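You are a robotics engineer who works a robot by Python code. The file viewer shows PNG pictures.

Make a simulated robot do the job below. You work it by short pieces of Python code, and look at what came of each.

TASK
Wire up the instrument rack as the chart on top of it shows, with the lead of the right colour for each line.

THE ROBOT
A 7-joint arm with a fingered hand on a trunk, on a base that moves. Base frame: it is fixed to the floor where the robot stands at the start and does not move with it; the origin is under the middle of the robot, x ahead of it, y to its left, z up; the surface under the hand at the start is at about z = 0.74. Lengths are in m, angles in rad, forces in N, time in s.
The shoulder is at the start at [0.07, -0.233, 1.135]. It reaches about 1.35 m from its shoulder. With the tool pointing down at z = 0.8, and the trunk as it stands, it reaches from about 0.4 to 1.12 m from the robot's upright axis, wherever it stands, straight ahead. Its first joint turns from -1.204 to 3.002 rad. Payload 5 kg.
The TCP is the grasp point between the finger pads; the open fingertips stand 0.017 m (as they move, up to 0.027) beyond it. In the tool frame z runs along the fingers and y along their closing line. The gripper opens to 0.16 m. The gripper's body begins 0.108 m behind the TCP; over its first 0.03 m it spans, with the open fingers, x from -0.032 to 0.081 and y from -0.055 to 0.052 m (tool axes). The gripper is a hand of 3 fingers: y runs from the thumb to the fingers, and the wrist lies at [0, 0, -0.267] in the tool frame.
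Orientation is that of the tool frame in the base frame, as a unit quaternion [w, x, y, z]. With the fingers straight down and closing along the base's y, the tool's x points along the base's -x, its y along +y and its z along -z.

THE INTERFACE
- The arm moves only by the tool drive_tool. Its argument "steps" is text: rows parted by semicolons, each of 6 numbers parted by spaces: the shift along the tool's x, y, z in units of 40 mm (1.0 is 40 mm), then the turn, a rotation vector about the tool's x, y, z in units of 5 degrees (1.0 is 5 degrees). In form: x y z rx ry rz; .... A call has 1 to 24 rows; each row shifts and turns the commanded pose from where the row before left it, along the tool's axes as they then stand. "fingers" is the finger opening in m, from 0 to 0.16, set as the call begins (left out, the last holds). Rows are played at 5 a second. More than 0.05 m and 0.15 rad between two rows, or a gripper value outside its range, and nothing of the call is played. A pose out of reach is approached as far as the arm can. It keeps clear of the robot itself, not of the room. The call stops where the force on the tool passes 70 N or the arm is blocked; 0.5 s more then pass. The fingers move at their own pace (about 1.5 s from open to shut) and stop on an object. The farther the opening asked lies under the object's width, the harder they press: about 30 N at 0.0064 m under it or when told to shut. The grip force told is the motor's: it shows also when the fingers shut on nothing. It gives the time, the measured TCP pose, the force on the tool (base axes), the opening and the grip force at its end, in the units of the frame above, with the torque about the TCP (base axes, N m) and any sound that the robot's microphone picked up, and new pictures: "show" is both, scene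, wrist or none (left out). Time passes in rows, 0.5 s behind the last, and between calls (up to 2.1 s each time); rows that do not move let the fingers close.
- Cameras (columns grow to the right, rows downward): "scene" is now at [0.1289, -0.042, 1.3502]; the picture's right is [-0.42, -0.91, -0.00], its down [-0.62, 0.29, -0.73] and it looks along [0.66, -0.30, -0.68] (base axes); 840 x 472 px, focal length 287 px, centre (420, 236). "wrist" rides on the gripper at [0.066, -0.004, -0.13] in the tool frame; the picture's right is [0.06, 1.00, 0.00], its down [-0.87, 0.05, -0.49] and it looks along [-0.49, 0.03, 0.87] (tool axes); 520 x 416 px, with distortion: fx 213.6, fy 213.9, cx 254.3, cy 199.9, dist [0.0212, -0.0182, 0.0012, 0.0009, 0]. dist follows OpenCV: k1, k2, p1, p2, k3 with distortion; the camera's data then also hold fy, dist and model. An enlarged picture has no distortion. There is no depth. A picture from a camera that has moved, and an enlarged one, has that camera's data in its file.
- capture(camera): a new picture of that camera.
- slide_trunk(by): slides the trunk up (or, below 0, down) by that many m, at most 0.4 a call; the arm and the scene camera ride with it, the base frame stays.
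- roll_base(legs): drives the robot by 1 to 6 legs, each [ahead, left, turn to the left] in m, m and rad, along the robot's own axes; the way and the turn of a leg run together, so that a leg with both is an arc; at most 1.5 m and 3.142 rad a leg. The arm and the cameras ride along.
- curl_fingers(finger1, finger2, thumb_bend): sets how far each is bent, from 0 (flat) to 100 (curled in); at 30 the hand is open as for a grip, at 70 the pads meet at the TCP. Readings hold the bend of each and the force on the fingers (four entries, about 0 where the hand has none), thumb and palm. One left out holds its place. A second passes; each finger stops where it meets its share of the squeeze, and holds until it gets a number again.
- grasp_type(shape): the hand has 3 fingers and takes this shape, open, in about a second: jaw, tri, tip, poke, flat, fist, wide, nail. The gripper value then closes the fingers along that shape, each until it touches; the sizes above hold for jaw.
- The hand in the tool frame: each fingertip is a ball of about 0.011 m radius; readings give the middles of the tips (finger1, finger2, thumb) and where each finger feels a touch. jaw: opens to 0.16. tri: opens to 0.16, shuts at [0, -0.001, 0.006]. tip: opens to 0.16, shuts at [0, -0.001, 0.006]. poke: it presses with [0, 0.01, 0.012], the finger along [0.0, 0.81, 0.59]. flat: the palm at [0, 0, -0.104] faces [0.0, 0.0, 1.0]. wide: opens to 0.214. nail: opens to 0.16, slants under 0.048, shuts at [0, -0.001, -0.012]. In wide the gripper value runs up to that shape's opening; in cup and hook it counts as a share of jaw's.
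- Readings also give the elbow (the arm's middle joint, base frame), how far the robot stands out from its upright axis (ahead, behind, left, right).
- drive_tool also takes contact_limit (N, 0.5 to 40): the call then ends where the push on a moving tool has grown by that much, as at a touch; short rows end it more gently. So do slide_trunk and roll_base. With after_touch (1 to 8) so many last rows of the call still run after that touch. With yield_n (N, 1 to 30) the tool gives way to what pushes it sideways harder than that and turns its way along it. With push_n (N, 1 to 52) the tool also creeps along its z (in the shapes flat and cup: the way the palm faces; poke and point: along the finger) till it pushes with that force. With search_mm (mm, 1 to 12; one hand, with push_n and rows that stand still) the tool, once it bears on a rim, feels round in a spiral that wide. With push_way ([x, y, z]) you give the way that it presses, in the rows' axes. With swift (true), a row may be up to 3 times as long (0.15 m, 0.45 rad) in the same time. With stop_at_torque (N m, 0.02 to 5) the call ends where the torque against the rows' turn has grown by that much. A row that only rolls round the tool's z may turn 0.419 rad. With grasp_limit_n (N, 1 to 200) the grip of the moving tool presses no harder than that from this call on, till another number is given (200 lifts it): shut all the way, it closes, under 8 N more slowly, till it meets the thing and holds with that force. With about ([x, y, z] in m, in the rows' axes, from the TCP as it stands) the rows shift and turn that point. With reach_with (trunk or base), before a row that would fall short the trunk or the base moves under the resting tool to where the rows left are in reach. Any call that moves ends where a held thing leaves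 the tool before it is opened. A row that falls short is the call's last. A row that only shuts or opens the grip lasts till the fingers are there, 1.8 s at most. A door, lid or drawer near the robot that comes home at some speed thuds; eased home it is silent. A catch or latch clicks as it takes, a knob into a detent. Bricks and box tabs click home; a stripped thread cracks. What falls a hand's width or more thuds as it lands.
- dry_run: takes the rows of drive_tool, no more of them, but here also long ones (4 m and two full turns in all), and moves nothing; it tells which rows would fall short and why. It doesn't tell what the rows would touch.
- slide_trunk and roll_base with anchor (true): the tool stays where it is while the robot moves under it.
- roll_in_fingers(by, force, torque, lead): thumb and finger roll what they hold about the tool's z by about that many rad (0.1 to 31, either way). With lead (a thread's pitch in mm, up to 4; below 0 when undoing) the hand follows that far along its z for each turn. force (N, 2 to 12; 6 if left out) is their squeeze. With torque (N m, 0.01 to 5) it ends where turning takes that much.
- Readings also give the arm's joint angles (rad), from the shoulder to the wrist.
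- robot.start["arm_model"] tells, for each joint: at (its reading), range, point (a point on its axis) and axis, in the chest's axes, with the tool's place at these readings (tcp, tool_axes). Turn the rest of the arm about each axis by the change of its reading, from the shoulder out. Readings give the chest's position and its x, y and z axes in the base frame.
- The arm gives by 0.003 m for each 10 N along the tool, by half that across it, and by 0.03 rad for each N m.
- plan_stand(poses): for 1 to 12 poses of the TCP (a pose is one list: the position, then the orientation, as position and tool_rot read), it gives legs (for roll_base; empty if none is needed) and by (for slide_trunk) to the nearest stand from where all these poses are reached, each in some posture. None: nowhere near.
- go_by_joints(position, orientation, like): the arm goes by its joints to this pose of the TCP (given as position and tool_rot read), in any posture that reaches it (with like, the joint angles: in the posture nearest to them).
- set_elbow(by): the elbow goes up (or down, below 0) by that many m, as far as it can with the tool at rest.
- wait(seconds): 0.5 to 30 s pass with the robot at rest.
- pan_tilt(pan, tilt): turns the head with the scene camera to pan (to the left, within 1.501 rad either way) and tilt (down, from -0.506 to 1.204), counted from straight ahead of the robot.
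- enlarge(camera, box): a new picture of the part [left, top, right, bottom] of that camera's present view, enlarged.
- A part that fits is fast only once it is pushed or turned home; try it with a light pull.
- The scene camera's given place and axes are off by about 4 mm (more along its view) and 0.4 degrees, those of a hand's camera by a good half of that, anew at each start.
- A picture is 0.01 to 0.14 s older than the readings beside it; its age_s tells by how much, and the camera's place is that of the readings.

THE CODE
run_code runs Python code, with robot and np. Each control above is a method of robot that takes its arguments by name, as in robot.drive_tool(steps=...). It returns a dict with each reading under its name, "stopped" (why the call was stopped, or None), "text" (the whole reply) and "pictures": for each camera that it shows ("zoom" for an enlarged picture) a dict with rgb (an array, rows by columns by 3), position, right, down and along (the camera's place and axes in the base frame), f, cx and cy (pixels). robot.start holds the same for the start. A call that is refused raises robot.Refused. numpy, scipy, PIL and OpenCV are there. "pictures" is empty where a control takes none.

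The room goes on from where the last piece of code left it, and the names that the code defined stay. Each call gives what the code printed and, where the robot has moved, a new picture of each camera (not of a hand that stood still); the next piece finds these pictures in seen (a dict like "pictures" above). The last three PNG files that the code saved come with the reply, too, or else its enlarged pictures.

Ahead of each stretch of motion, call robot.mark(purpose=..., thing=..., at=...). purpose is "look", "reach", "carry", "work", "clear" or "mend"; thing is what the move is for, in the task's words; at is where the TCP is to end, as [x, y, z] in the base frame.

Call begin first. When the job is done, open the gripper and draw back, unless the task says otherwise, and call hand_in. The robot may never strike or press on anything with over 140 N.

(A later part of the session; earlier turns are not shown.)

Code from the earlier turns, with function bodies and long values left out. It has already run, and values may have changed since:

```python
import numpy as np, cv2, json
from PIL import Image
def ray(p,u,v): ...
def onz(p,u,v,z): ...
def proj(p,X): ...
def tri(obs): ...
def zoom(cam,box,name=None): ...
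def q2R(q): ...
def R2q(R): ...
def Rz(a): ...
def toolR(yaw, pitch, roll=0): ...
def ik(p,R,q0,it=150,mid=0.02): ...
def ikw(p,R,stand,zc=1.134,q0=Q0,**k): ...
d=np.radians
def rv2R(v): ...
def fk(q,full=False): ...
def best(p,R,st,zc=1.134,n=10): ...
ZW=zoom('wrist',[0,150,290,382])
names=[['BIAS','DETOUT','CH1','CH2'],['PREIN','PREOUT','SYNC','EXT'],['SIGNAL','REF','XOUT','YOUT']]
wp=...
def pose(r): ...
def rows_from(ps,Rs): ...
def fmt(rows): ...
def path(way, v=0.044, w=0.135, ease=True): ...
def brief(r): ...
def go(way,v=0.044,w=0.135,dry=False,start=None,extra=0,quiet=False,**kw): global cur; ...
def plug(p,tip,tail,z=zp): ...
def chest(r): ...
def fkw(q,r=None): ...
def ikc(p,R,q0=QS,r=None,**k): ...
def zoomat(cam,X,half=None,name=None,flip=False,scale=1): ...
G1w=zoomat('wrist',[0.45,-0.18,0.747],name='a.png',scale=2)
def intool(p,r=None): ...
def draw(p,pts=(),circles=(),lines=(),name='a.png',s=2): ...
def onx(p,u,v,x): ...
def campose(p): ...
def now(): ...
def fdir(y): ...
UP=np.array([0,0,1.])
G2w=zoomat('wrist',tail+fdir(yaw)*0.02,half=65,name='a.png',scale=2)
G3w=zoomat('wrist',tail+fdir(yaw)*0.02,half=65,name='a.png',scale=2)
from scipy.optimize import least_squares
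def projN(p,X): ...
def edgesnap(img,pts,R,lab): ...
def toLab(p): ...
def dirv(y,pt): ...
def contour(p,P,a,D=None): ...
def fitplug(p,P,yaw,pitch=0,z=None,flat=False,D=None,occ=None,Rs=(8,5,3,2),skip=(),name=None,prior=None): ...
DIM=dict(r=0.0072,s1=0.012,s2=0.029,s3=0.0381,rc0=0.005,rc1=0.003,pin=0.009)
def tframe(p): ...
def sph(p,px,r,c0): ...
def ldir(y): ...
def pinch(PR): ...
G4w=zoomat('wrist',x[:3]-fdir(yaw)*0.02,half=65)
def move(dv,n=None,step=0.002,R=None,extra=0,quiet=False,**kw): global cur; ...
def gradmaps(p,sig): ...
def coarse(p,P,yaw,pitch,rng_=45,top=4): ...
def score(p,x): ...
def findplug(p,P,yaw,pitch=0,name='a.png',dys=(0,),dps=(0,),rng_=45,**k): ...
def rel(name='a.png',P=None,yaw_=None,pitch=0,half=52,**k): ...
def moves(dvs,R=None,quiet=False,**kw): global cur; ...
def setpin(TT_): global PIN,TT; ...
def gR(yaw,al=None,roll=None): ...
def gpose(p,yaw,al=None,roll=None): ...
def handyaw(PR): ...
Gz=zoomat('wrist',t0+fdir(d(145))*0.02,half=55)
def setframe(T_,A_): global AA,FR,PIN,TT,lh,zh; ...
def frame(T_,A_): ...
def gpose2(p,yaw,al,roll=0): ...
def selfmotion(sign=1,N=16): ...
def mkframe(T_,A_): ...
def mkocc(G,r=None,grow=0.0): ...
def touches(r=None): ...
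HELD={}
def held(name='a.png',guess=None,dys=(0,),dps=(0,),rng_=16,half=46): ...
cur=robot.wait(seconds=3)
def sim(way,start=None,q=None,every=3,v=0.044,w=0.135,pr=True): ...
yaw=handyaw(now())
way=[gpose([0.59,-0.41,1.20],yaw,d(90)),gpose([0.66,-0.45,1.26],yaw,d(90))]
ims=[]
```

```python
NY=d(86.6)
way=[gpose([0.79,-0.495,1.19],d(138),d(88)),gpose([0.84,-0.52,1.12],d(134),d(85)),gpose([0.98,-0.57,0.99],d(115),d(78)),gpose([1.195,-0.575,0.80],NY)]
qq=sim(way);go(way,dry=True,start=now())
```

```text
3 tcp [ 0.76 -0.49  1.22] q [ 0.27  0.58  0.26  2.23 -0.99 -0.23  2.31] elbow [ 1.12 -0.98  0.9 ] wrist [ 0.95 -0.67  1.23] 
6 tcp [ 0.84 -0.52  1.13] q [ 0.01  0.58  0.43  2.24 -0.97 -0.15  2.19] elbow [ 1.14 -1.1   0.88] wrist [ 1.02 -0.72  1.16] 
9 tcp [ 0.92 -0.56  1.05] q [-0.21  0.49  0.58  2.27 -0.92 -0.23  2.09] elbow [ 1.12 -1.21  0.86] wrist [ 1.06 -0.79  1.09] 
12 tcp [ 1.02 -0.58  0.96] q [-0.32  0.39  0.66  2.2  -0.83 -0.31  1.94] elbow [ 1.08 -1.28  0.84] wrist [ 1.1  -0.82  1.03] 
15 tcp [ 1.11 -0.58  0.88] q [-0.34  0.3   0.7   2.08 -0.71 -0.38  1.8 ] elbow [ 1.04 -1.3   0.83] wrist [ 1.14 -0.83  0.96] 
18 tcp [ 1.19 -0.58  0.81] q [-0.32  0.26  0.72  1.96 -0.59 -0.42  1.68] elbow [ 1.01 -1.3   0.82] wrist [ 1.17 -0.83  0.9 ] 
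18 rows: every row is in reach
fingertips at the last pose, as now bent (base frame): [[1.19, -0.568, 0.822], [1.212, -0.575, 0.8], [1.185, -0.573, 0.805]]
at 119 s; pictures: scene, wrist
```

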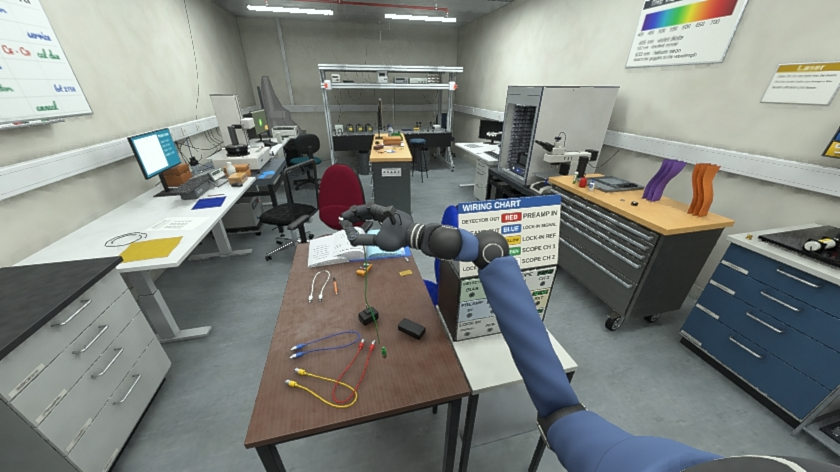

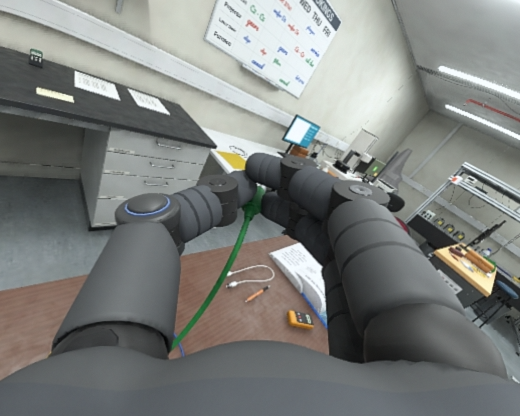

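```python
go(way[:3],start=now(),v=0.03)
print(cur['elbow'])
SOCK0={n:np.array([1.0277+0.0908*j,-0.4688-0.0054*j,0.9457-0.0908*i]) for i,row in enumerate(names) for j,n in enumerate(row)}
VIEWS=[]
def sockview():
    p=robot.capture(camera='wrist')['pictures']['wrist'];out={}
    for n,X in SOCK0.items():
        u,v=proj(p,X)
        if (X-p['position'])@p['along']>0.05 and 15<u<505 and 15<v<330: out[n]=zoomat('wrist',X,half=44)
    return out
V1=sockview();print(list(V1))
z=zoom('scene',[330,280,560,410],'b.png')
```

```text
t 124.9 stop None p [ 0.9808 -0.5764  0.9999] F [-0.5, 0.2, -0.5] T [0.0, 0.02, -0.05] w 0.0 ff 16.2
  q [-0.284, 0.431, 0.646, 2.255, -0.888, -0.286, 2.009] tips [[0.0143, 0.0014, 0.0033], [-0.0143, 0.0129, 0.0055], [0.0008, -0.0097, 0.0053]] bend [73.0, 69.0, 70.0] fforce [0.0, 11.3, 0.0, 0.1, 12.7, 0.1]
   ['touch: [-, [-0.0131, 0.0055, 0.0065], [-0.0055, -0.0042, 0.0052]]', "joints allow a turn about the tool's z of: [1.047, -5.061]"]
  err [ 0.0027 -0.0012  0.0018] [ 0.09 -0.12 -0.02]
[1.0959, -1.2585, 0.8465]
['BIAS', 'DETOUT', 'CH1', 'PREIN', 'PREOUT', 'SIGNAL', 'REF']
at 125 s; pictures: scene, wrist, b.png
```

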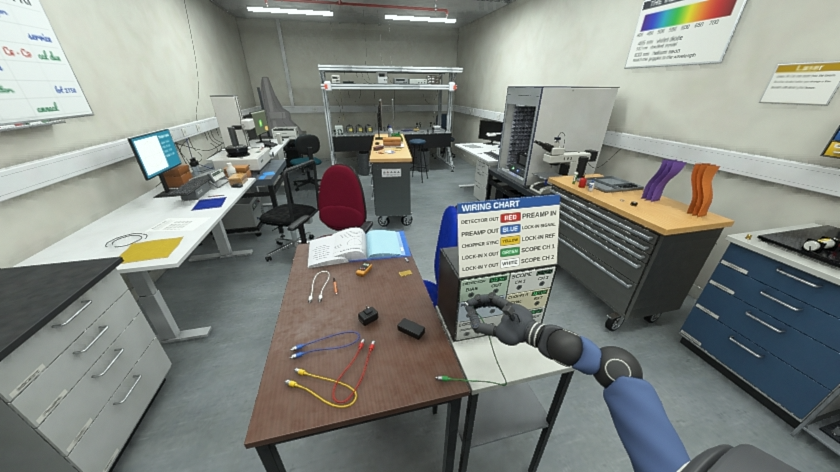

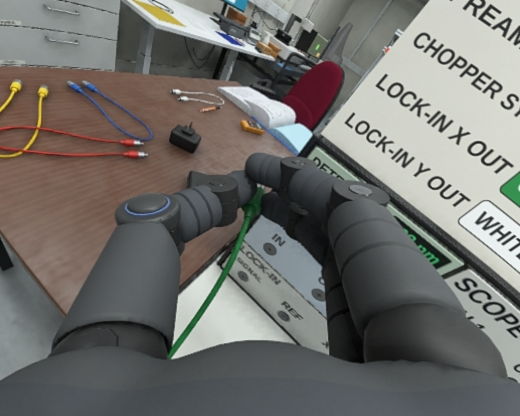

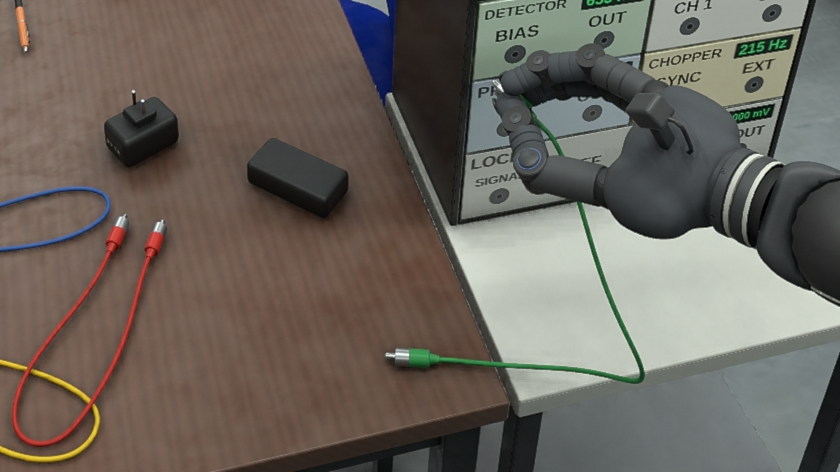

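```python
go([gpose([1.12,-0.565,0.87],d(97),d(72)),gpose([1.20,-0.575,0.785],NY)],start=now(),v=0.03)
print(cur['elbow'])
V2=sockview();print(list(V2))
x,G=held(dps=(0,))
Image.fromarray(V2['XOUT']['rgb']).resize((1040,832),Image.LANCZOS).save('c.png')
z=zoom('scene',[400,280,600,410],'b.png')
```

```text
t 127.6 stop None p [ 1.1953 -0.5776  0.7952] F [0.2, -0.3, -0.2] T [-0.02, 0.03, -0.03] w 0.0 ff 15.8
  q [-0.319, 0.251, 0.716, 1.941, -0.579, -0.407, 1.66] tips [[0.0143, 0.0014, 0.0033], [-0.0143, 0.0129, 0.0055], [0.0008, -0.0097, 0.0053]] bend [73.0, 69.0, 70.0] fforce [0.0, 11.3, 0.0, 0.0, 12.9, 0.0]
   ['touch: [-, [-0.0134, 0.0062, 0.0069], [-0.005, -0.0038, 0.0049]]', "joints allow a turn about the tool's z of: [1.571, -5.411]"]
  err [-0.0006 -0.0001  0.0016] [0.06 0.21 0.23]
[1.0095, -1.3011, 0.8168]
['SYNC', 'EXT', 'SIGNAL', 'REF', 'XOUT', 'YOUT']
held: P [-0.007   0.004   0.0294] a [0.3116 0.1893 0.9312] alpha 68.6 side -3.1 | world [ 1.2031 -0.5528  0.7795] [83.5  0.7] (1.99, 0.05, 12) chord 13.2 grip at s=23.1 off-axis [-0.6  0.   5.5]
at 128 s; pictures: scene, wrist, a.png, c.png, b.png
```

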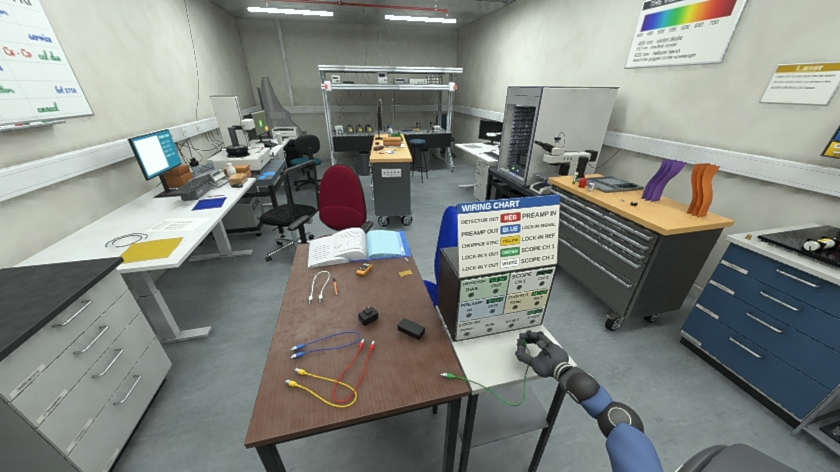

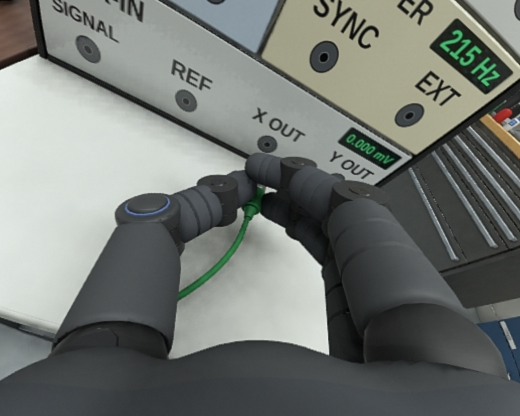

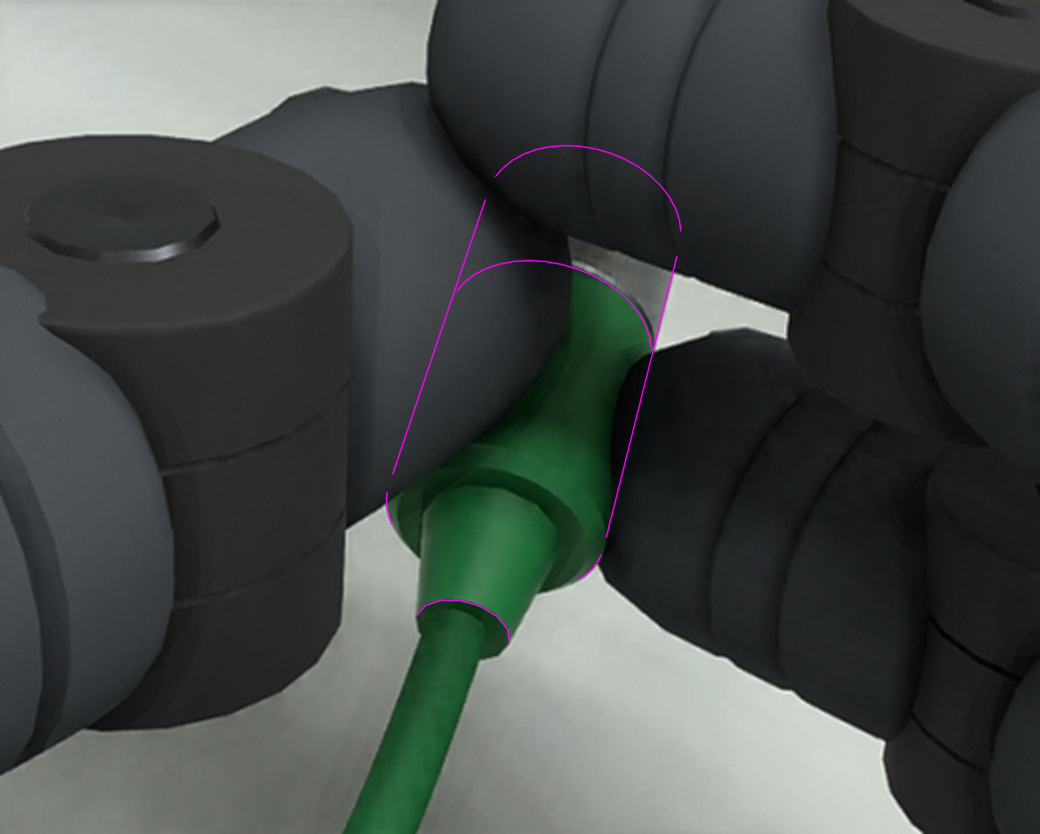

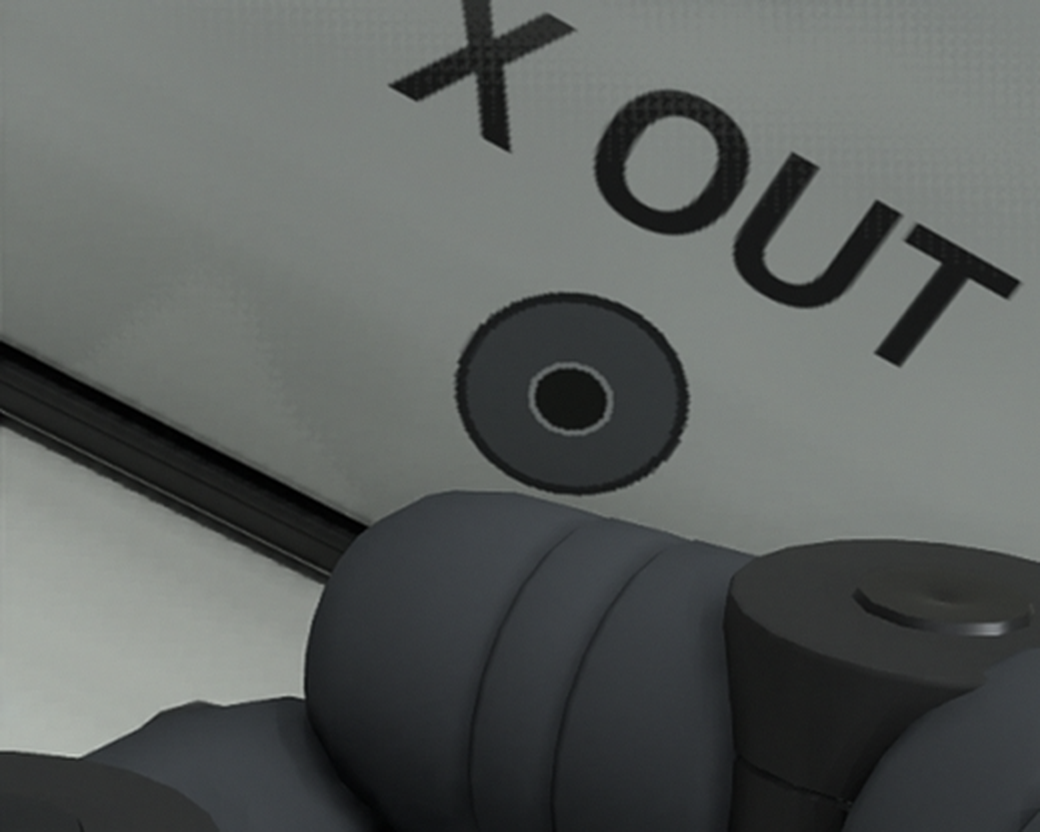

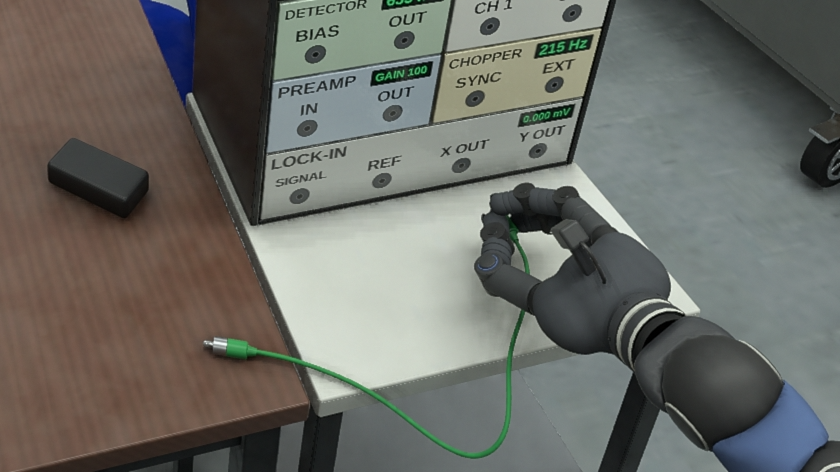

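```python
DIM.update(s4=0.0300,r4=0.0063,rc0=0.0046)
def contour(p,P,a,D=None):
    D=D or DIM
    v=p['position']-(P-a*0.016);e1=v-a*(v@a);dist=np.linalg.norm(e1);e1/=dist;e2=np.cross(a,e1)
    r=D['r'];t0=np.arccos(min(r/dist,.9));C=lambda s,rr,t:P-np.outer(np.atleast_1d(s)*np.ones_like(t),a)+(rr*np.ones_like(t))[:,None]*(np.outer(np.cos(t),e1)+np.outer(np.sin(t),e2))
    s=np.linspace(0.001,D['s2']-0.001,22);o=np.ones(22);t=np.linspace(-1,1,24)*min(1.4,t0)
    k=(D['rc0']-D['rc1'])/(D['s3']-D['s4']);ax=-(v@a)-(D['s4']-0.016)
    tc=np.arccos(np.clip((D['rc0']-k*ax)/dist,-.95,.95));f=np.linspace(0.3,0.92,8)
    return [('L',C(s,r,t0*o)),('R',C(s,r,-t0*o)),('mid',C(D['s1'],r,t)),('front',C(0,r,t)),
            ('rear1',C(D['s2'],r,np.linspace(1.6,2.05,5))),('rear2',C(D['s2'],r,-np.linspace(1.6,2.05,5))),('tail',C(D['s3'],D['rc1'],np.linspace(-1.9,1.9,14))),
            ('ch',C(D['s4'],D['r4'],np.linspace(-1.3,1.3,16))),('cb',C(D['s4'],D['rc0'],np.linspace(-1.1,1.1,12))),
            ('cL',C(D['s4']+f*(D['s3']-D['s4']),D['rc0']+f*(D['rc1']-D['rc0']),tc+0*f)),('cR',C(D['s4']+f*(D['s3']-D['s4']),D['rc0']+f*(D['rc1']-D['rc0']),-tc+0*f))]
def fitplug(p,P,yaw,pitch=0,z=None,flat=False,D=None,occ=None,Rs=(8,5,3,2),skip=(),name=None,prior=None):
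    D=D or DIM;lab=toLab(p);x=np.r_[P,yaw,pitch]
    v=p['position']-P
    if v@dirv(yaw,pitch)>-0.3*np.linalg.norm(v):skip=tuple(skip)+('rear1','rear2','tail','ch','cb')
    for R in Rs:
        cs=contour(p,x[:3],dirv(*x[3:]),D);obs=[]
        for n,c in cs:
            pts=projN(p,c);e,nn,w=edgesnap(p['rgb'],pts,min(R,3) if n in('ch','cb') else R,lab)
            w=np.clip(w*2,0,1)
            if n in skip or (n in('ch','cb') and R>4):w=w*0
            if occ is not None:w=w*(~occ(c,pts))
            obs.append((e,nn,w))
        def res(y):
            r=[((projN(p,c)-e)*nn).sum(1)*w for (n,c),(e,nn,w) in zip(contour(p,y[:3],dirv(*y[3:]),D),obs)]
            ex=[(y[2]-z)*3e4] if z is not None else []
            if flat:ex.append(y[4]*2000)
            if prior is not None: ex+=list(prior(y))
            r=np.concatenate(r);fs=max(0.6,R/4)
            return np.r_[np.sign(r)*fs*np.sqrt(np.log1p((r/fs)**2)),ex]
        s=least_squares(res,x,x_scale=[1e-3]*3+[.03]*2,max_nfev=30);x=s.x
    w=np.concatenate([o[2] for o in obs]);rr=s.fun[:len(w)]
    if name:draw(p,lines=[c for n,c in contour(p,x[:3],dirv(*x[3:]),D)],name=name)
    return x,round(float(np.median(np.abs(rr[w>.3]))),2),int((w>.3).sum()),obs
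cal=[(G2w,[0.4337,-0.1836,0.746],117.4),(G3w,[0.4335,-0.185,0.7462],117.4),(G4w,[0.4349,-0.1844,0.7475],117.0),(Gz,[0.3936,-0.1901,0.7455],140.3),(G1w,[0.432,-0.1848,0.746],117.5)]
X=[fitplug(p,np.array(P),d(y),flat=True,Rs=(4,3,2),skip=('ch','cb','cL','cR'))[0] for p,P,y in cal]
ks=['s4','r4','rc0','rc1','s3']
for it in range(4):
    O=[]
    for (p,_,_),x_ in zip(cal,X):
        lab=toLab(p);O.append([edgesnap(None,projN(p,c),3,lab) for n,c in contour(p,x_[:3],dirv(*x_[3:]))])
    def res(y):
        DD=dict(DIM);DD.update(zip(ks,y))
        return np.concatenate([((projN(p,c)-e)*nn).sum(1)*np.clip(2*w,0,1) for (p,_,_),x_,o in zip(cal,X,O) for (n,c),(e,nn,w) in zip(contour(p,x_[:3],dirv(*x_[3:]),DD),o)])
    s=least_squares(res,[DIM[k] for k in ks],loss='cauchy',f_scale=.6,x_scale='jac');DIM.update(zip(ks,s.x));print(s.x*1000)
draw(G4w,lines=[c for n,c in contour(G4w,X[2][:3],dirv(*X[2][3:]))],name='b.png')
def mkocc(G,r=None,grow=0.0):
    P,R=campose(G);t=np.array((r or cur)['fingertips']);caps=[]
    for tip,dv,rad in((t[0]+[0,.0015,0],[0,.017,-.021],.0102),(t[1]+[0,.0025,0],[0,.017,-.021],.0098),(t[2],[0,-.0145,-.022],.0128)):
        caps.append((P+R@tip,P+R@(tip+dv),rad+grow))
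    o=G['position']
    def occ(c,pts):
        dd=c-o;L=np.linalg.norm(dd,axis=1);dd/=L[:,None];m=np.zeros(len(c),bool)
        for a,b,rad in caps:
            for s in np.linspace(0,1,5):
                w=a+(b-a)*s-o;al=dd@w;h2=w@w-al**2;m|=(h2<rad**2)&(al-np.sqrt(np.clip(rad**2-h2,0,1))<L+0.001)
        return m
    return occ
for i in range(3):x,G=held(dps=(-5,0,5),dys=(-3,3))
```

```text
[30.0484  6.2024  4.4467  2.9636 38.1121]
[30.0467  6.1937  4.4281  2.9518 38.1108]
[30.0513  6.195   4.4318  2.9493 38.1097]
[30.0527  6.1945  4.4335  2.9481 38.1087]
held: P [-0.0065  0.004   0.0288] a [0.3088 0.1892 0.9321] alpha 68.8 side -3.2 | world [ 1.2028 -0.5532  0.78  ] [83.4  0.5] (2.61, 0.03, 75) chord 13.2 grip at s=22.7 off-axis [-0.4  0.   4.9]
held: P [-0.0065  0.004   0.0286] a [0.3104 0.1902 0.9314] alpha 68.7 side -3.2 | world [ 1.2028 -0.5533  0.7802] [83.4  0.6] (2.57, 0.05, 75) chord 13.2 grip at s=22.5 off-axis [-0.4 -0.   4.8]
held: P [-0.0065  0.0041  0.0286] a [0.3108 0.1904 0.9312] alpha 68.6 side -3.2 | world [ 1.2028 -0.5533  0.7802] [83.4  0.7] (2.54, 0.22, 75) chord 13.2 grip at s=22.5 off-axis [-0.4 -0.   4.8]
at 128 s; pictures: b.png, a.png
```

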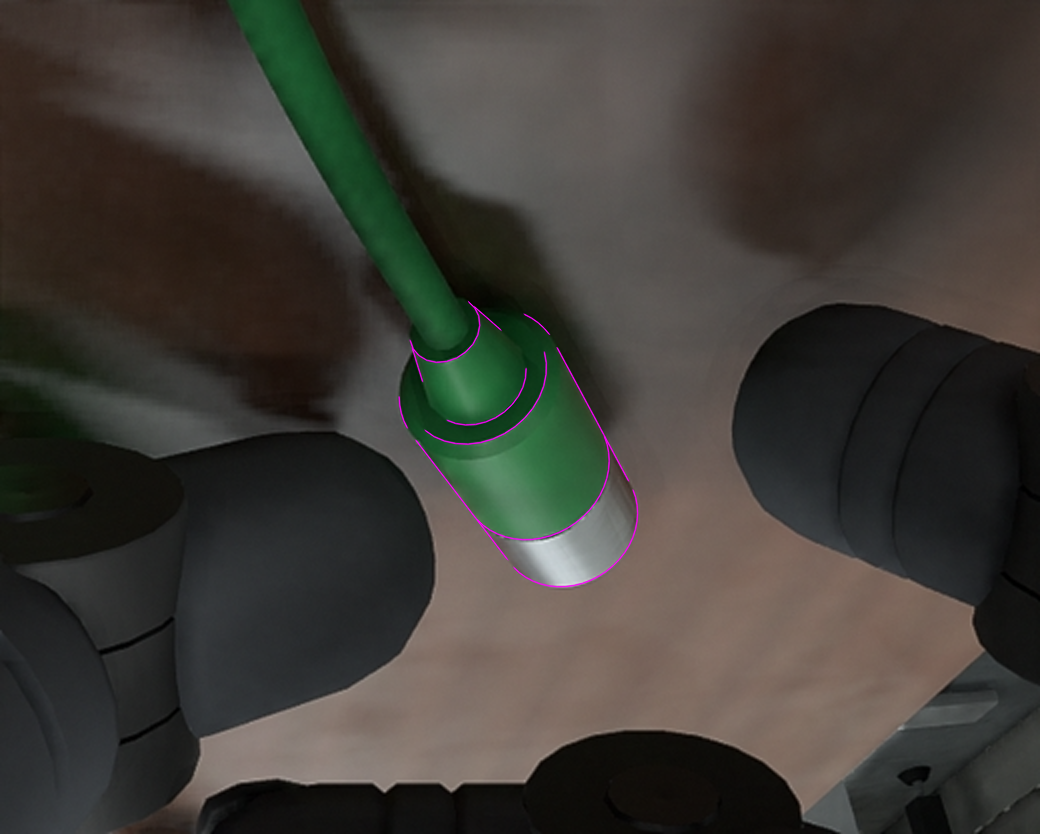

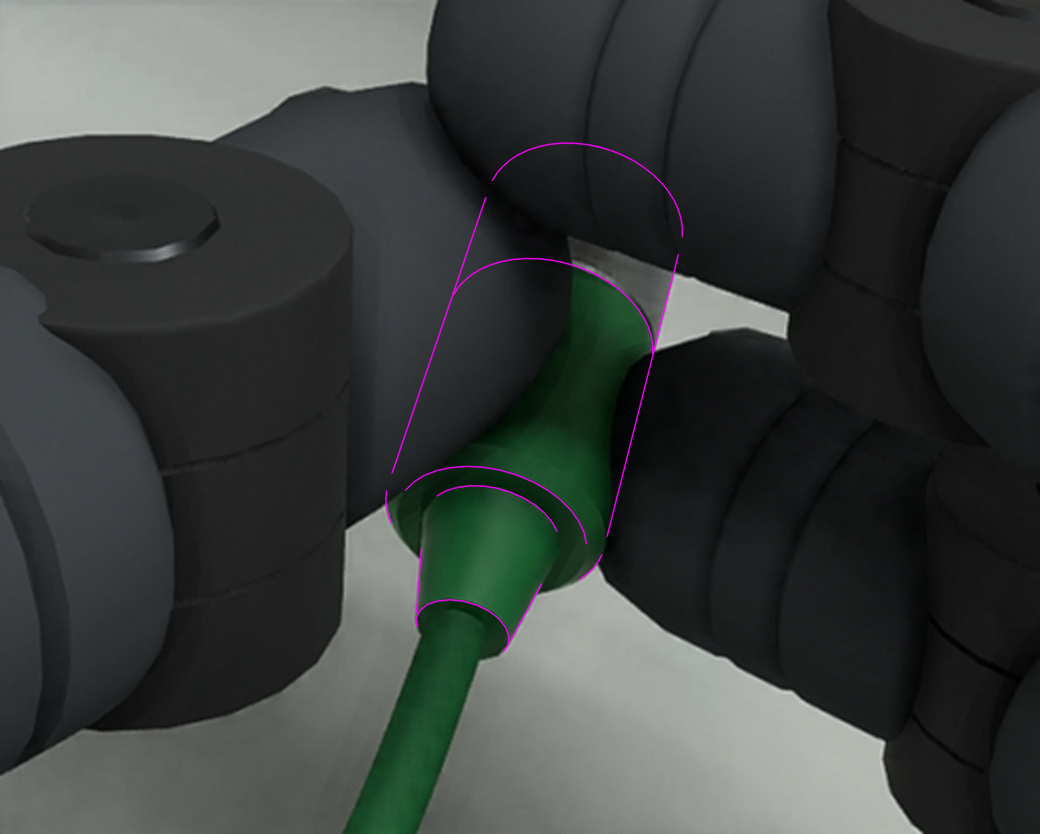

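```python
def disc(C,yaw,r,n=48):
    t=np.linspace(0,2*np.pi,n,endpoint=False);return C+r*(np.outer(np.cos(t),-ldir(yaw))+np.outer(np.sin(t),UP))
RD=0.0112
def fitdisc(p,C,yaw=None,r=None):
    yaw=NY if yaw is None else yaw;r=r or RD;lab=toLab(p);L=lab[...,0]
    z=(C-p['position'])@p['along'];gx,gy=gradmaps(p,2.0);q=projN(p,disc(C,yaw,r));c=q.mean(0);nn=q-c;nn/=np.linalg.norm(nn,axis=1)[:,None]
    o=np.arange(-50,51,2);DX,DY=np.meshgrid(o,o);H,W=L.shape
    U=np.clip((q[:,0][:,None,None]+DX).round().astype(int),0,W-1);V=np.clip((q[:,1][:,None,None]+DY).round().astype(int),0,H-1)
    S=np.clip(gx[V,U,0]*nn[:,0,None,None]+gy[V,U,0]*nn[:,1,None,None],-2,3).mean(0);i,j=np.unravel_index(S.argmax(),S.shape)
    x=C+(o[j]*p['right']+o[i]*p['down'])*z/p['f']
    for R in(5,3,2):
        e,n_,w=edgesnap(None,projN(p,disc(x,yaw,r)),R,lab)
        s=least_squares(lambda y:((projN(p,disc(y,yaw,r))-e)*n_).sum(1)*w,x,loss='cauchy',f_scale=.5,x_scale=1e-3);x=s.x
    good=(np.abs(s.fun)<0.6)&(w>0.5)
    return x,projN(p,x)[0],float(good.mean())
OBS=[]
for vi,V in enumerate((V1,V2)):
    for n,p in V.items():
        x_,uv,g=fitdisc(p,SOCK0[n]);print(vi,n,x_,x_-SOCK0[n],round(g,2))
        if g>0.8:OBS.append((vi,n,p,uv,x_))
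```

```text
0 BIAS [ 1.0244 -0.478   0.9421] [-0.0033 -0.0092 -0.0036] 0.21
0 DETOUT [ 1.1086 -0.4816  0.9457] [-0.0099 -0.0074 -0.    ] 0.02
0 CH1 [ 1.2145 -0.4701  0.9523] [0.0052 0.0095 0.0066] 0.0
0 PREIN [ 1.0326 -0.4576  0.8484] [ 0.0049  0.0112 -0.0065] 1.0
0 PREOUT [ 1.1276 -0.4644  0.8488] [ 0.0091  0.0098 -0.0061] 0.79
0 SIGNAL [ 1.0324 -0.4569  0.7523] [ 0.0047  0.0119 -0.0118] 1.0
0 REF [ 1.1276 -0.4637  0.7529] [ 0.0091  0.0105 -0.0112] 1.0
1 SYNC [ 1.2142 -0.4721  0.8586] [0.0049 0.0075 0.0037] 1.0
1 EXT [ 1.3092 -0.4788  0.8588] [0.0091 0.0062 0.0039] 1.0
1 SIGNAL [ 1.0236 -0.4587  0.7628] [-0.0041  0.0101 -0.0013] 1.0
1 REF [ 1.119  -0.4655  0.7631] [ 0.0005  0.0087 -0.001 ] 1.0
1 XOUT [ 1.2143 -0.472   0.7632] [ 0.005   0.0076 -0.0009] 1.0
1 YOUT [ 1.3079 -0.4804  0.7645] [0.0078 0.0046 0.0004] 0.33
at 128 s; pictures: none, as the robot has not moved
```

```python
IJ={n:(i,j) for i,row in enumerate(names) for j,n in enumerate(row)}
def grid(g,n):
    i,j=IJ[n];return g[:3]-ldir(g[3])*g[4]*j+UP*g[5]*(2-i)
RD=0.0105
extra=[]
for n in wp:
    x_,uv,g=fitdisc(ZW,SOCK0[n]) if 0 else (None,None,0)
    u,v=wp[n];H,Wd=ZW['rgb'].shape[:2];extra.append((2,n,ZW,np.array([Wd-1-((u+.5)*Wd/1040-.5),H-1-((v+.5)*H/832-.5)]),None))
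def fitgrid(obs,sig):
    nv=max(o[0] for o in obs)+1
    def res(y):
        out=[]
        for vi,n,p,uv,_ in obs:
            dp=y[6+6*vi:9+6*vi];dr=y[9+6*vi:12+6*vi];X=grid(y[:6],n)-p['position'];X=X+np.cross(dr,X)-dp
            out+=list((projN(p,X+p['position'])[0]-uv)/sig[vi])
        for vi in range(nv):out+=list(y[6+6*vi:9+6*vi]/0.0012)+list(y[9+6*vi:12+6*vi]/0.003)
        return np.array(out)
    s=least_squares(res,np.r_[SOCK0['SIGNAL'],NY,.0908,.0908,np.zeros(6*nv)],x_scale='jac');return s
s=fitgrid(OBS+extra,[.3,.3,1]);GR=s.x[:6];print(GR,np.degrees(GR[3]),s.x[6:].reshape(-1,6),np.abs(s.fun).max())
SOCK={n:grid(GR,n) for n in IJ};print(SOCK['XOUT'])
x_,uv,g=fitdisc(V2['XOUT'],SOCK['XOUT'],GR[3]);print(x_,g)
x_,uv,g=fitdisc(V2['SYNC'],SOCK['SYNC'],GR[3]);print(x_-SOCK['SYNC'],g)
x_,uv,g=fitdisc(V1['SIGNAL'],SOCK['SIGNAL'],GR[3]);print(x_-SOCK['SIGNAL'],g)
```

```text
[ 1.0308 -0.4719  0.7709  1.5046  0.09    0.09  ] 86.20786660820741 [[-0.0003 -0.0003 -0.0005  0.0025  0.0021  0.0001]
 [-0.0004 -0.0003  0.0001 -0.0003 -0.0006 -0.0009]
 [ 0.0006  0.0006  0.0004 -0.0017  0.0012  0.0011]] 0.8223122760625646
[ 1.2105 -0.4838  0.7709]
[ 1.2108 -0.4848  0.7714] 1.0
[ 0.0002 -0.001   0.    ] 1.0
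[-0.0006  0.      0.0025] 1.0
at 128 s; pictures: none, as the robot has not moved
```

```python
NY=GR[3];NRM=fdir(NY);RD=0.01055;USED=set()
def locate(name,pr=True):
    V=sockview();obs=[]
    for n,p in V.items():
        if n in USED:continue
        x_,uv,g=fitdisc(p,SOCK[n],NY)
        if g>0.7 and np.linalg.norm(x_-SOCK[n])<0.008:obs.append((n,p,uv,x_))
    C=SOCK[name]
    if not obs:
        print('no socket seen');return C
    def res(y):
        out=[]
        for n,p,uv,x_ in obs:
            X=SOCK[n]+y[:3]+np.cross(y[3:],SOCK[n]-C);out+=list((projN(p,X)[0]-uv)/0.4)+[(X-x_)@ray(p,*uv)[1]/0.002]
        return np.r_[out,y[:3]/0.0015,y[3:]/0.003]
    s=least_squares(res,np.zeros(6),x_scale='jac')
    if pr:print('sockets seen',[o[0] for o in obs],'shift mm',(s.x[:3]*1e3).round(1),'worst',np.abs(s.fun).max().round(1))
    return C+s.x[:3]
SOCK0=SOCK
def align(a,b):
    v=np.cross(a,b);s=np.linalg.norm(v);return np.eye(3) if s<1e-9 else rv2R(v/s*np.arctan2(s,a@b))
def plugpose(C,gap,R0):
    R=align(R0@HELD['a'],NRM)@R0;return C-NRM*gap-R@HELD['P'],R
def report(name,C=None,**k):
    C=locate(name) if C is None else C
    x,G=held(**k);a=dirv(*x[3:]);v=x[:3]+a*0.009-C
    print('pin tip rel socket: in %.1f left %.1f up %.1f mm; yaw err %.1f pitch %.1f'%(v@NRM*1e3,v@ldir(NY)*1e3,v[2]*1e3,np.degrees(x[3]-NY),np.degrees(x[4])))
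    return C,x,G
C,x,G=report('XOUT',name_=None) if 0 else report('XOUT')
st=campose(G)
go([plugpose(C,0.030,st[1]),plugpose(C,0.014,st[1])],start=st,v=0.015,w=0.05)
C,x,G=report('XOUT')
z=zoomat('scene',C,name='b.png')
```

```text
sockets seen ['SYNC', 'EXT', 'SIGNAL', 'REF', 'XOUT'] shift mm [ 0.6  0.2 -0.2] worst 0.4
held: P [-0.0065  0.0041  0.0286] a [0.3091 0.1909 0.9317] alpha 68.7 side -3.2 | world [ 1.2028 -0.5534  0.7802] [83.4  0.6] (2.55, 0.08, 75) chord 13.2 grip at s=22.5 off-axis [-0.4 -0.   4.8]
pin tip rel socket: in -61.2 left 3.2 up 9.6 mm; yaw err -2.9 pitch 0.6
t 129.2 stop None p [ 1.2045 -0.5196  0.7847] F [-1.2, 0.2, 0.0] T [-0.04, 0.0, -0.01] w 0.0 ff 15.7
  q [-0.23, 0.321, 0.672, 1.82, -0.6, -0.394, 1.648] tips [[0.0143, 0.0014, 0.0033], [-0.0143, 0.0129, 0.0055], [0.0008, -0.0097, 0.0053]] bend [73.0, 69.0, 70.0] fforce [0.0, 11.4, 0.1, 0.1, 12.9, 0.0]
   ['touch: [-, [-0.0123, 0.006, 0.0064], [-0.0051, -0.004, 0.0051]]', "joints allow a turn about the tool's z of: [1.92, -5.411]"]
  err [ 0.0011  0.003  -0.0003] [-0.1  -0.17 -0.24]
sockets seen ['SYNC', 'EXT', 'SIGNAL', 'REF'] shift mm [-0.7  0.3  0.3] worst 0.6
held: P [-0.0066  0.004   0.0287] a [0.31   0.1911 0.9313] alpha 68.6 side -3.2 | world [ 1.2107 -0.4954  0.7687] [86.  0.] (2.6, 0.06, 77) chord 12.4 grip at s=22.6 off-axis [-0.9  0.1  5.4]
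pin tip rel socket: in -2.8 left -1.8 up -2.5 mm; yaw err -0.2 pitch 0.0
at 129 s; pictures: scene, wrist, a.png, b.png
```

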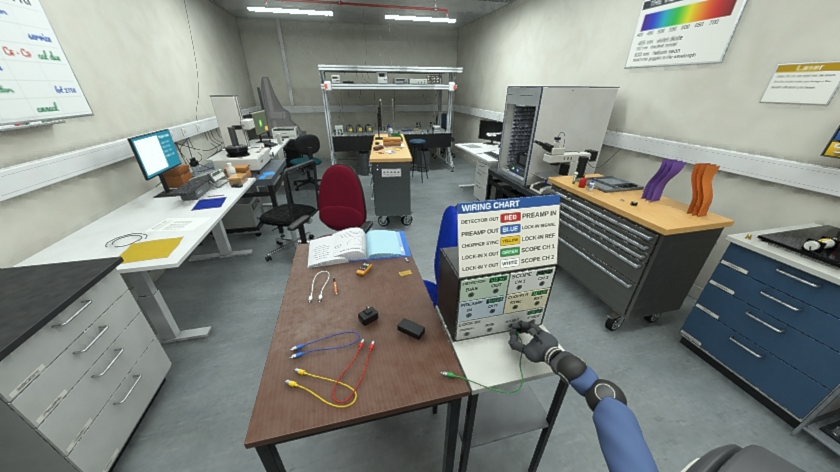

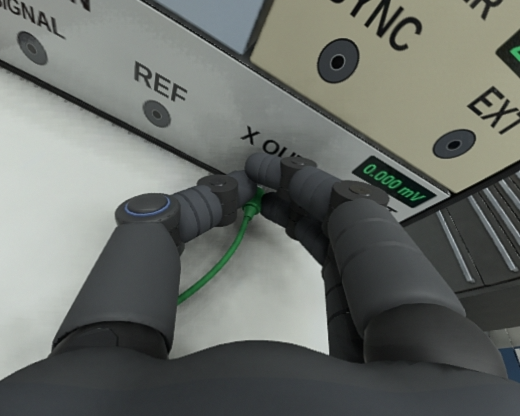

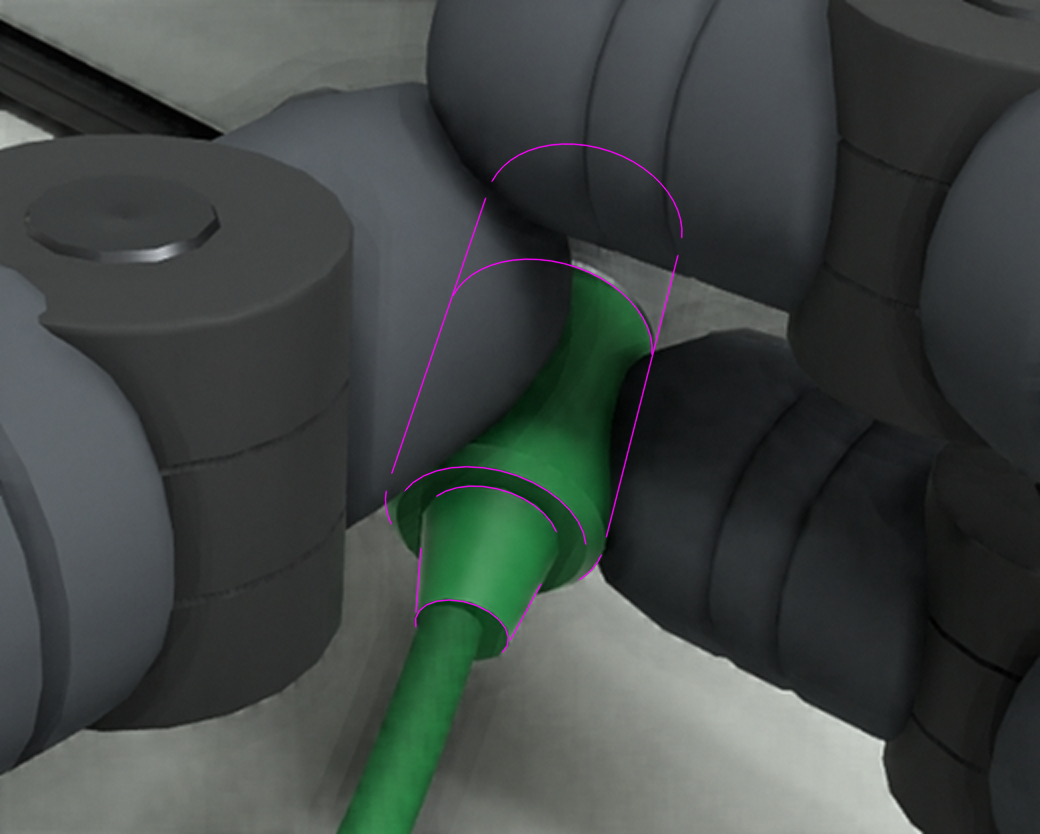

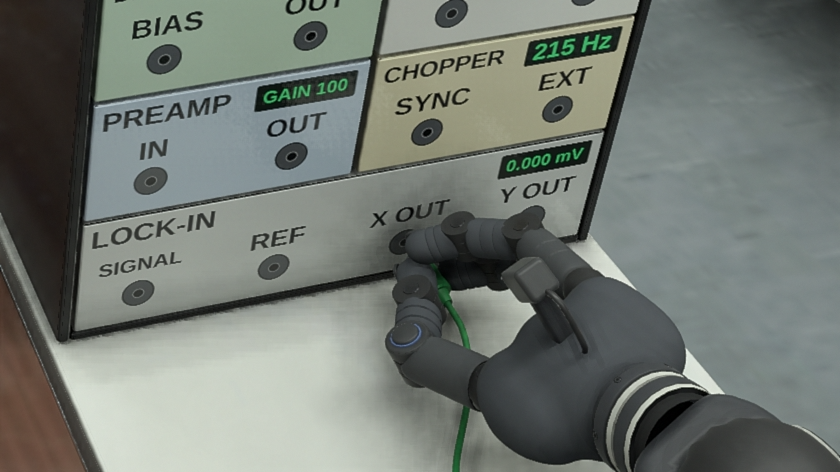

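```python
def correct(C,x,fwd=0.0,gain=1.0,**k):
    v=C-(x[:3]+dirv(*x[3:])*0.009);v=v-NRM*(v@NRM)
    return move(v*gain+NRM*fwd,n=1,extra=1,**k)
correct(C,x,quiet=True)
C,x,G=report('XOUT')
```

```text
sockets seen ['SYNC', 'EXT', 'SIGNAL', 'REF'] shift mm [-0.2 -0.2 -0. ] worst 0.8
held: P [-0.0067  0.004   0.0292] a [0.3133 0.1902 0.9304] alpha 68.5 side -3.1 | world [ 1.2091 -0.4952  0.7707] [86.1  0. ] (2.62, 0.15, 78) chord 13.0 grip at s=22.8 off-axis [-1.1  0.1  4.9]
pin tip rel socket: in -2.2 left 0.4 up -0.1 mm; yaw err -0.1 pitch 0.0
at 130 s; pictures: scene, wrist, a.png
```

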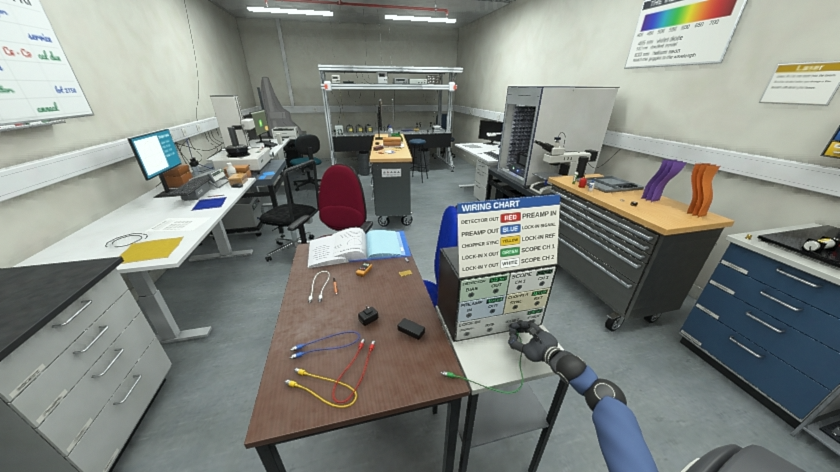

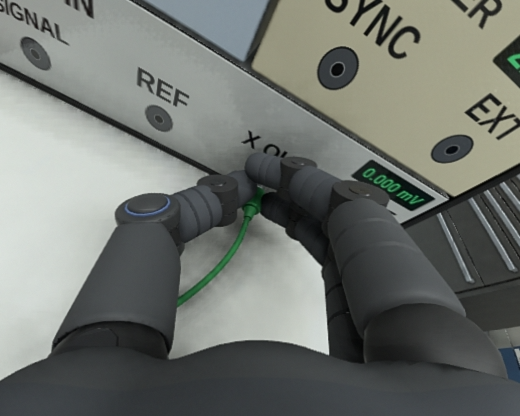

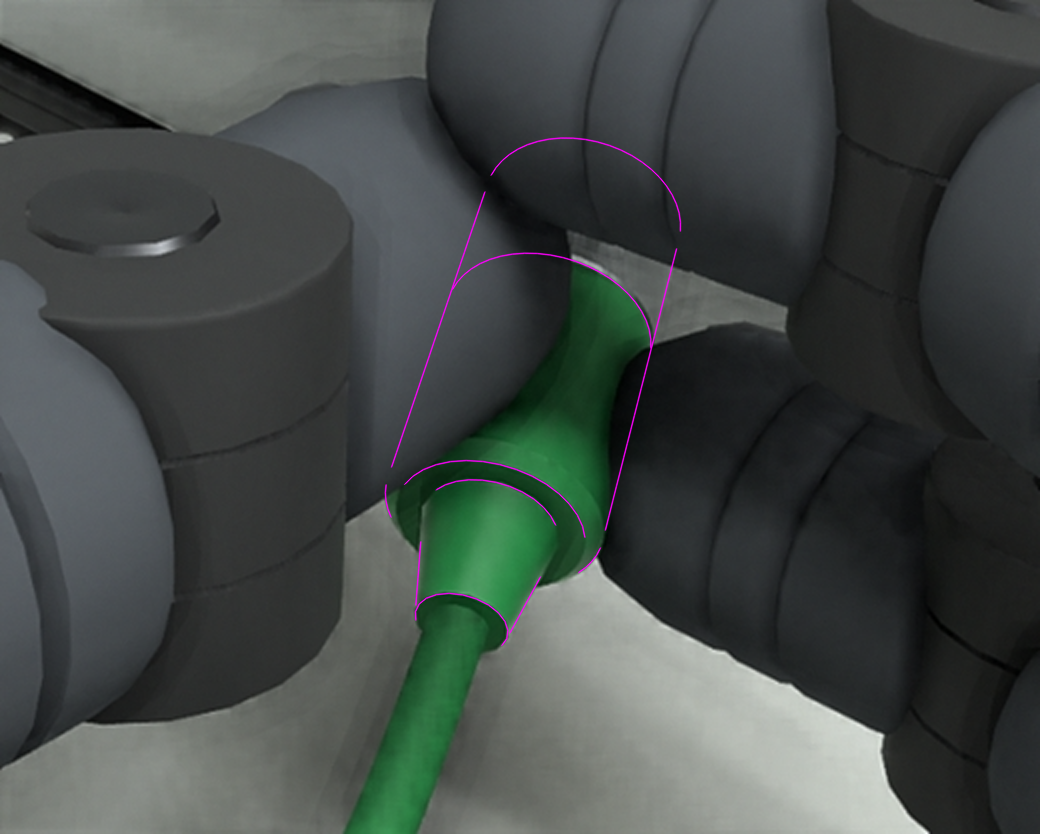

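```python
robot.mark(purpose='work',thing='green plug into LOCK-IN X OUT',at=[float(v) for v in np.array(cur['position'])+NRM*0.012])
move(NRM*0.013,step=0.0013,contact_limit=4)
C,x,G=report('XOUT')
```

```text
t 131.4 stop stopped in row 6: the held thing left the tool; the commanded pose is now the measured one p [ 1.2041 -0.5157  0.7854] F [-0.1, 0.1, 0.6] T [0.0, -0.02, -0.02] w 0.0 ff 16.3
  q [-0.223, 0.323, 0.668, 1.82, -0.6, -0.401, 1.648] tips [[0.0156, 0.0043, 0.0038], [-0.0148, 0.0041, 0.0022], [-0.0001, -0.0059, 0.0032]] bend [73.0, 73.0, 71.0] fforce [0.0, 0.0, 0.0, 0.0, 0.0, 0.0]
   ["joints allow a turn about the tool's z of: [1.92, -5.411]", 'stopped in row 6: the held thing left the tool; the commanded pose is now the measured one']
sockets seen ['SYNC', 'EXT', 'SIGNAL', 'REF'] shift mm [0.8 0.  1.3] worst 1.2
held: P [-0.0043  0.0034  0.032 ] a [0.3953 0.2107 0.894 ] alpha 63.4 side -1.8 | world [ 1.209  -0.4877  0.773 ] [86.9  5.3] (0.75, 0.26, 13) 
pin tip rel socket: in 4.9 left 2.1 up 1.7 mm; yaw err 0.7 pitch 5.3
at 131 s; pictures: scene, wrist, a.png
```

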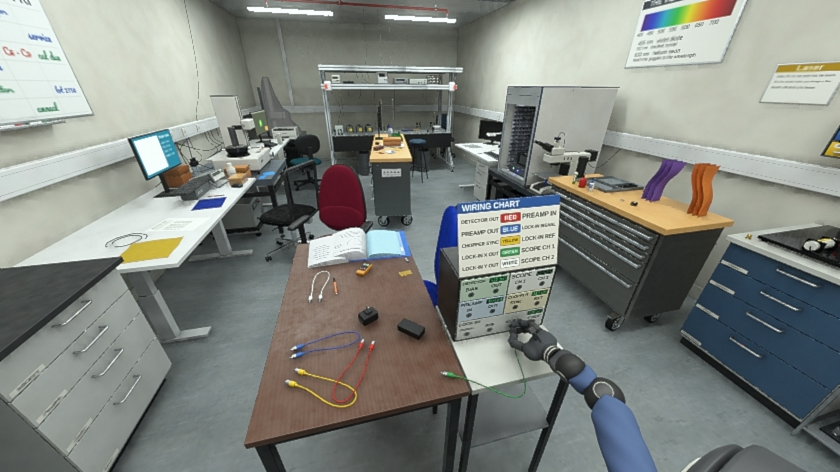

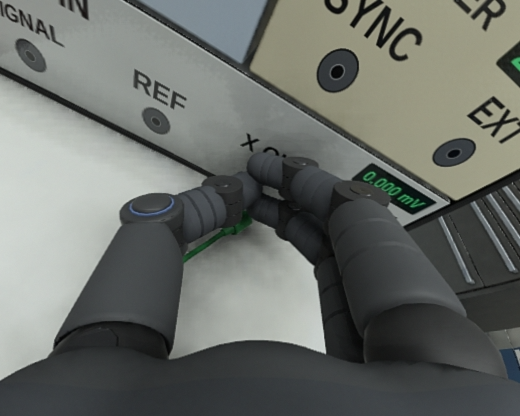

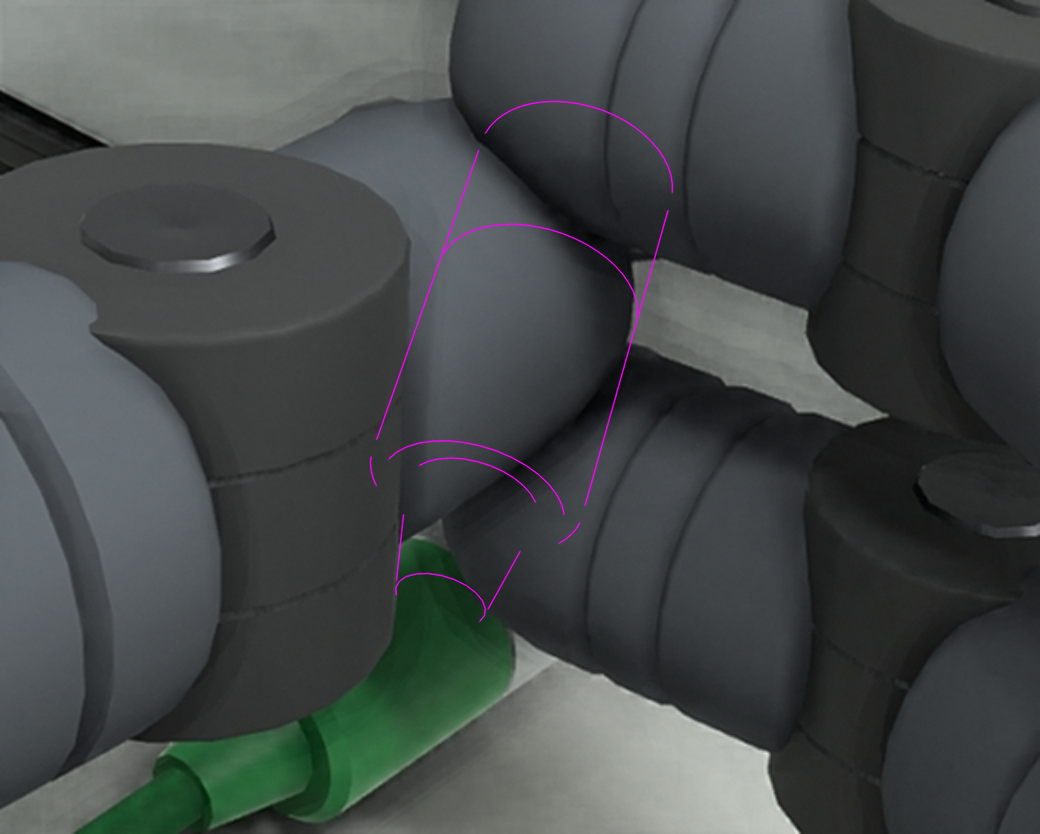

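```python
st=now();HELD0=dict(HELD);HELD.clear()
robot.mark(purpose='mend',thing='green lead, first plug: fell on the shelf',at=[float(v) for v in st[0]-NRM*0.06+UP*0.02])
go([gpose(pinch(st)-NRM*0.06+UP*0.02-ldir(NY)*-0.02,d(75))],start=st,v=0.025,fingers=0.013)
z=zoom('scene',[430,300,590,410],'b.png')
G=zoomat('wrist',[1.2,-0.51,0.738],half=70,name='a.png',scale=2)
```

```text
t 133.4 stop None p [ 1.1813 -0.5719  0.8055] F [-0.4, 0.2, 0.2] T [-0.02, -0.01, 0.01] w 0.0123 ff 0.1
  q [-0.262, 0.126, 0.658, 2.019, -0.337, -0.592, 1.515] tips [[0.0153, 0.0166, 0.0055], [-0.0145, 0.0169, 0.0059], [-0.0009, -0.0186, 0.0048]] bend [67.0, 67.0, 67.0] fforce [0.0, 0.0, 0.1, 0.0, 0.0, 0.0]
   ["joints allow a turn about the tool's z of: [1.745, -5.236]"]
  err [ 0.0023  0.0022 -0.0014] [0.01 0.31 0.35]
at 133 s; pictures: scene, wrist, b.png, a.png
```

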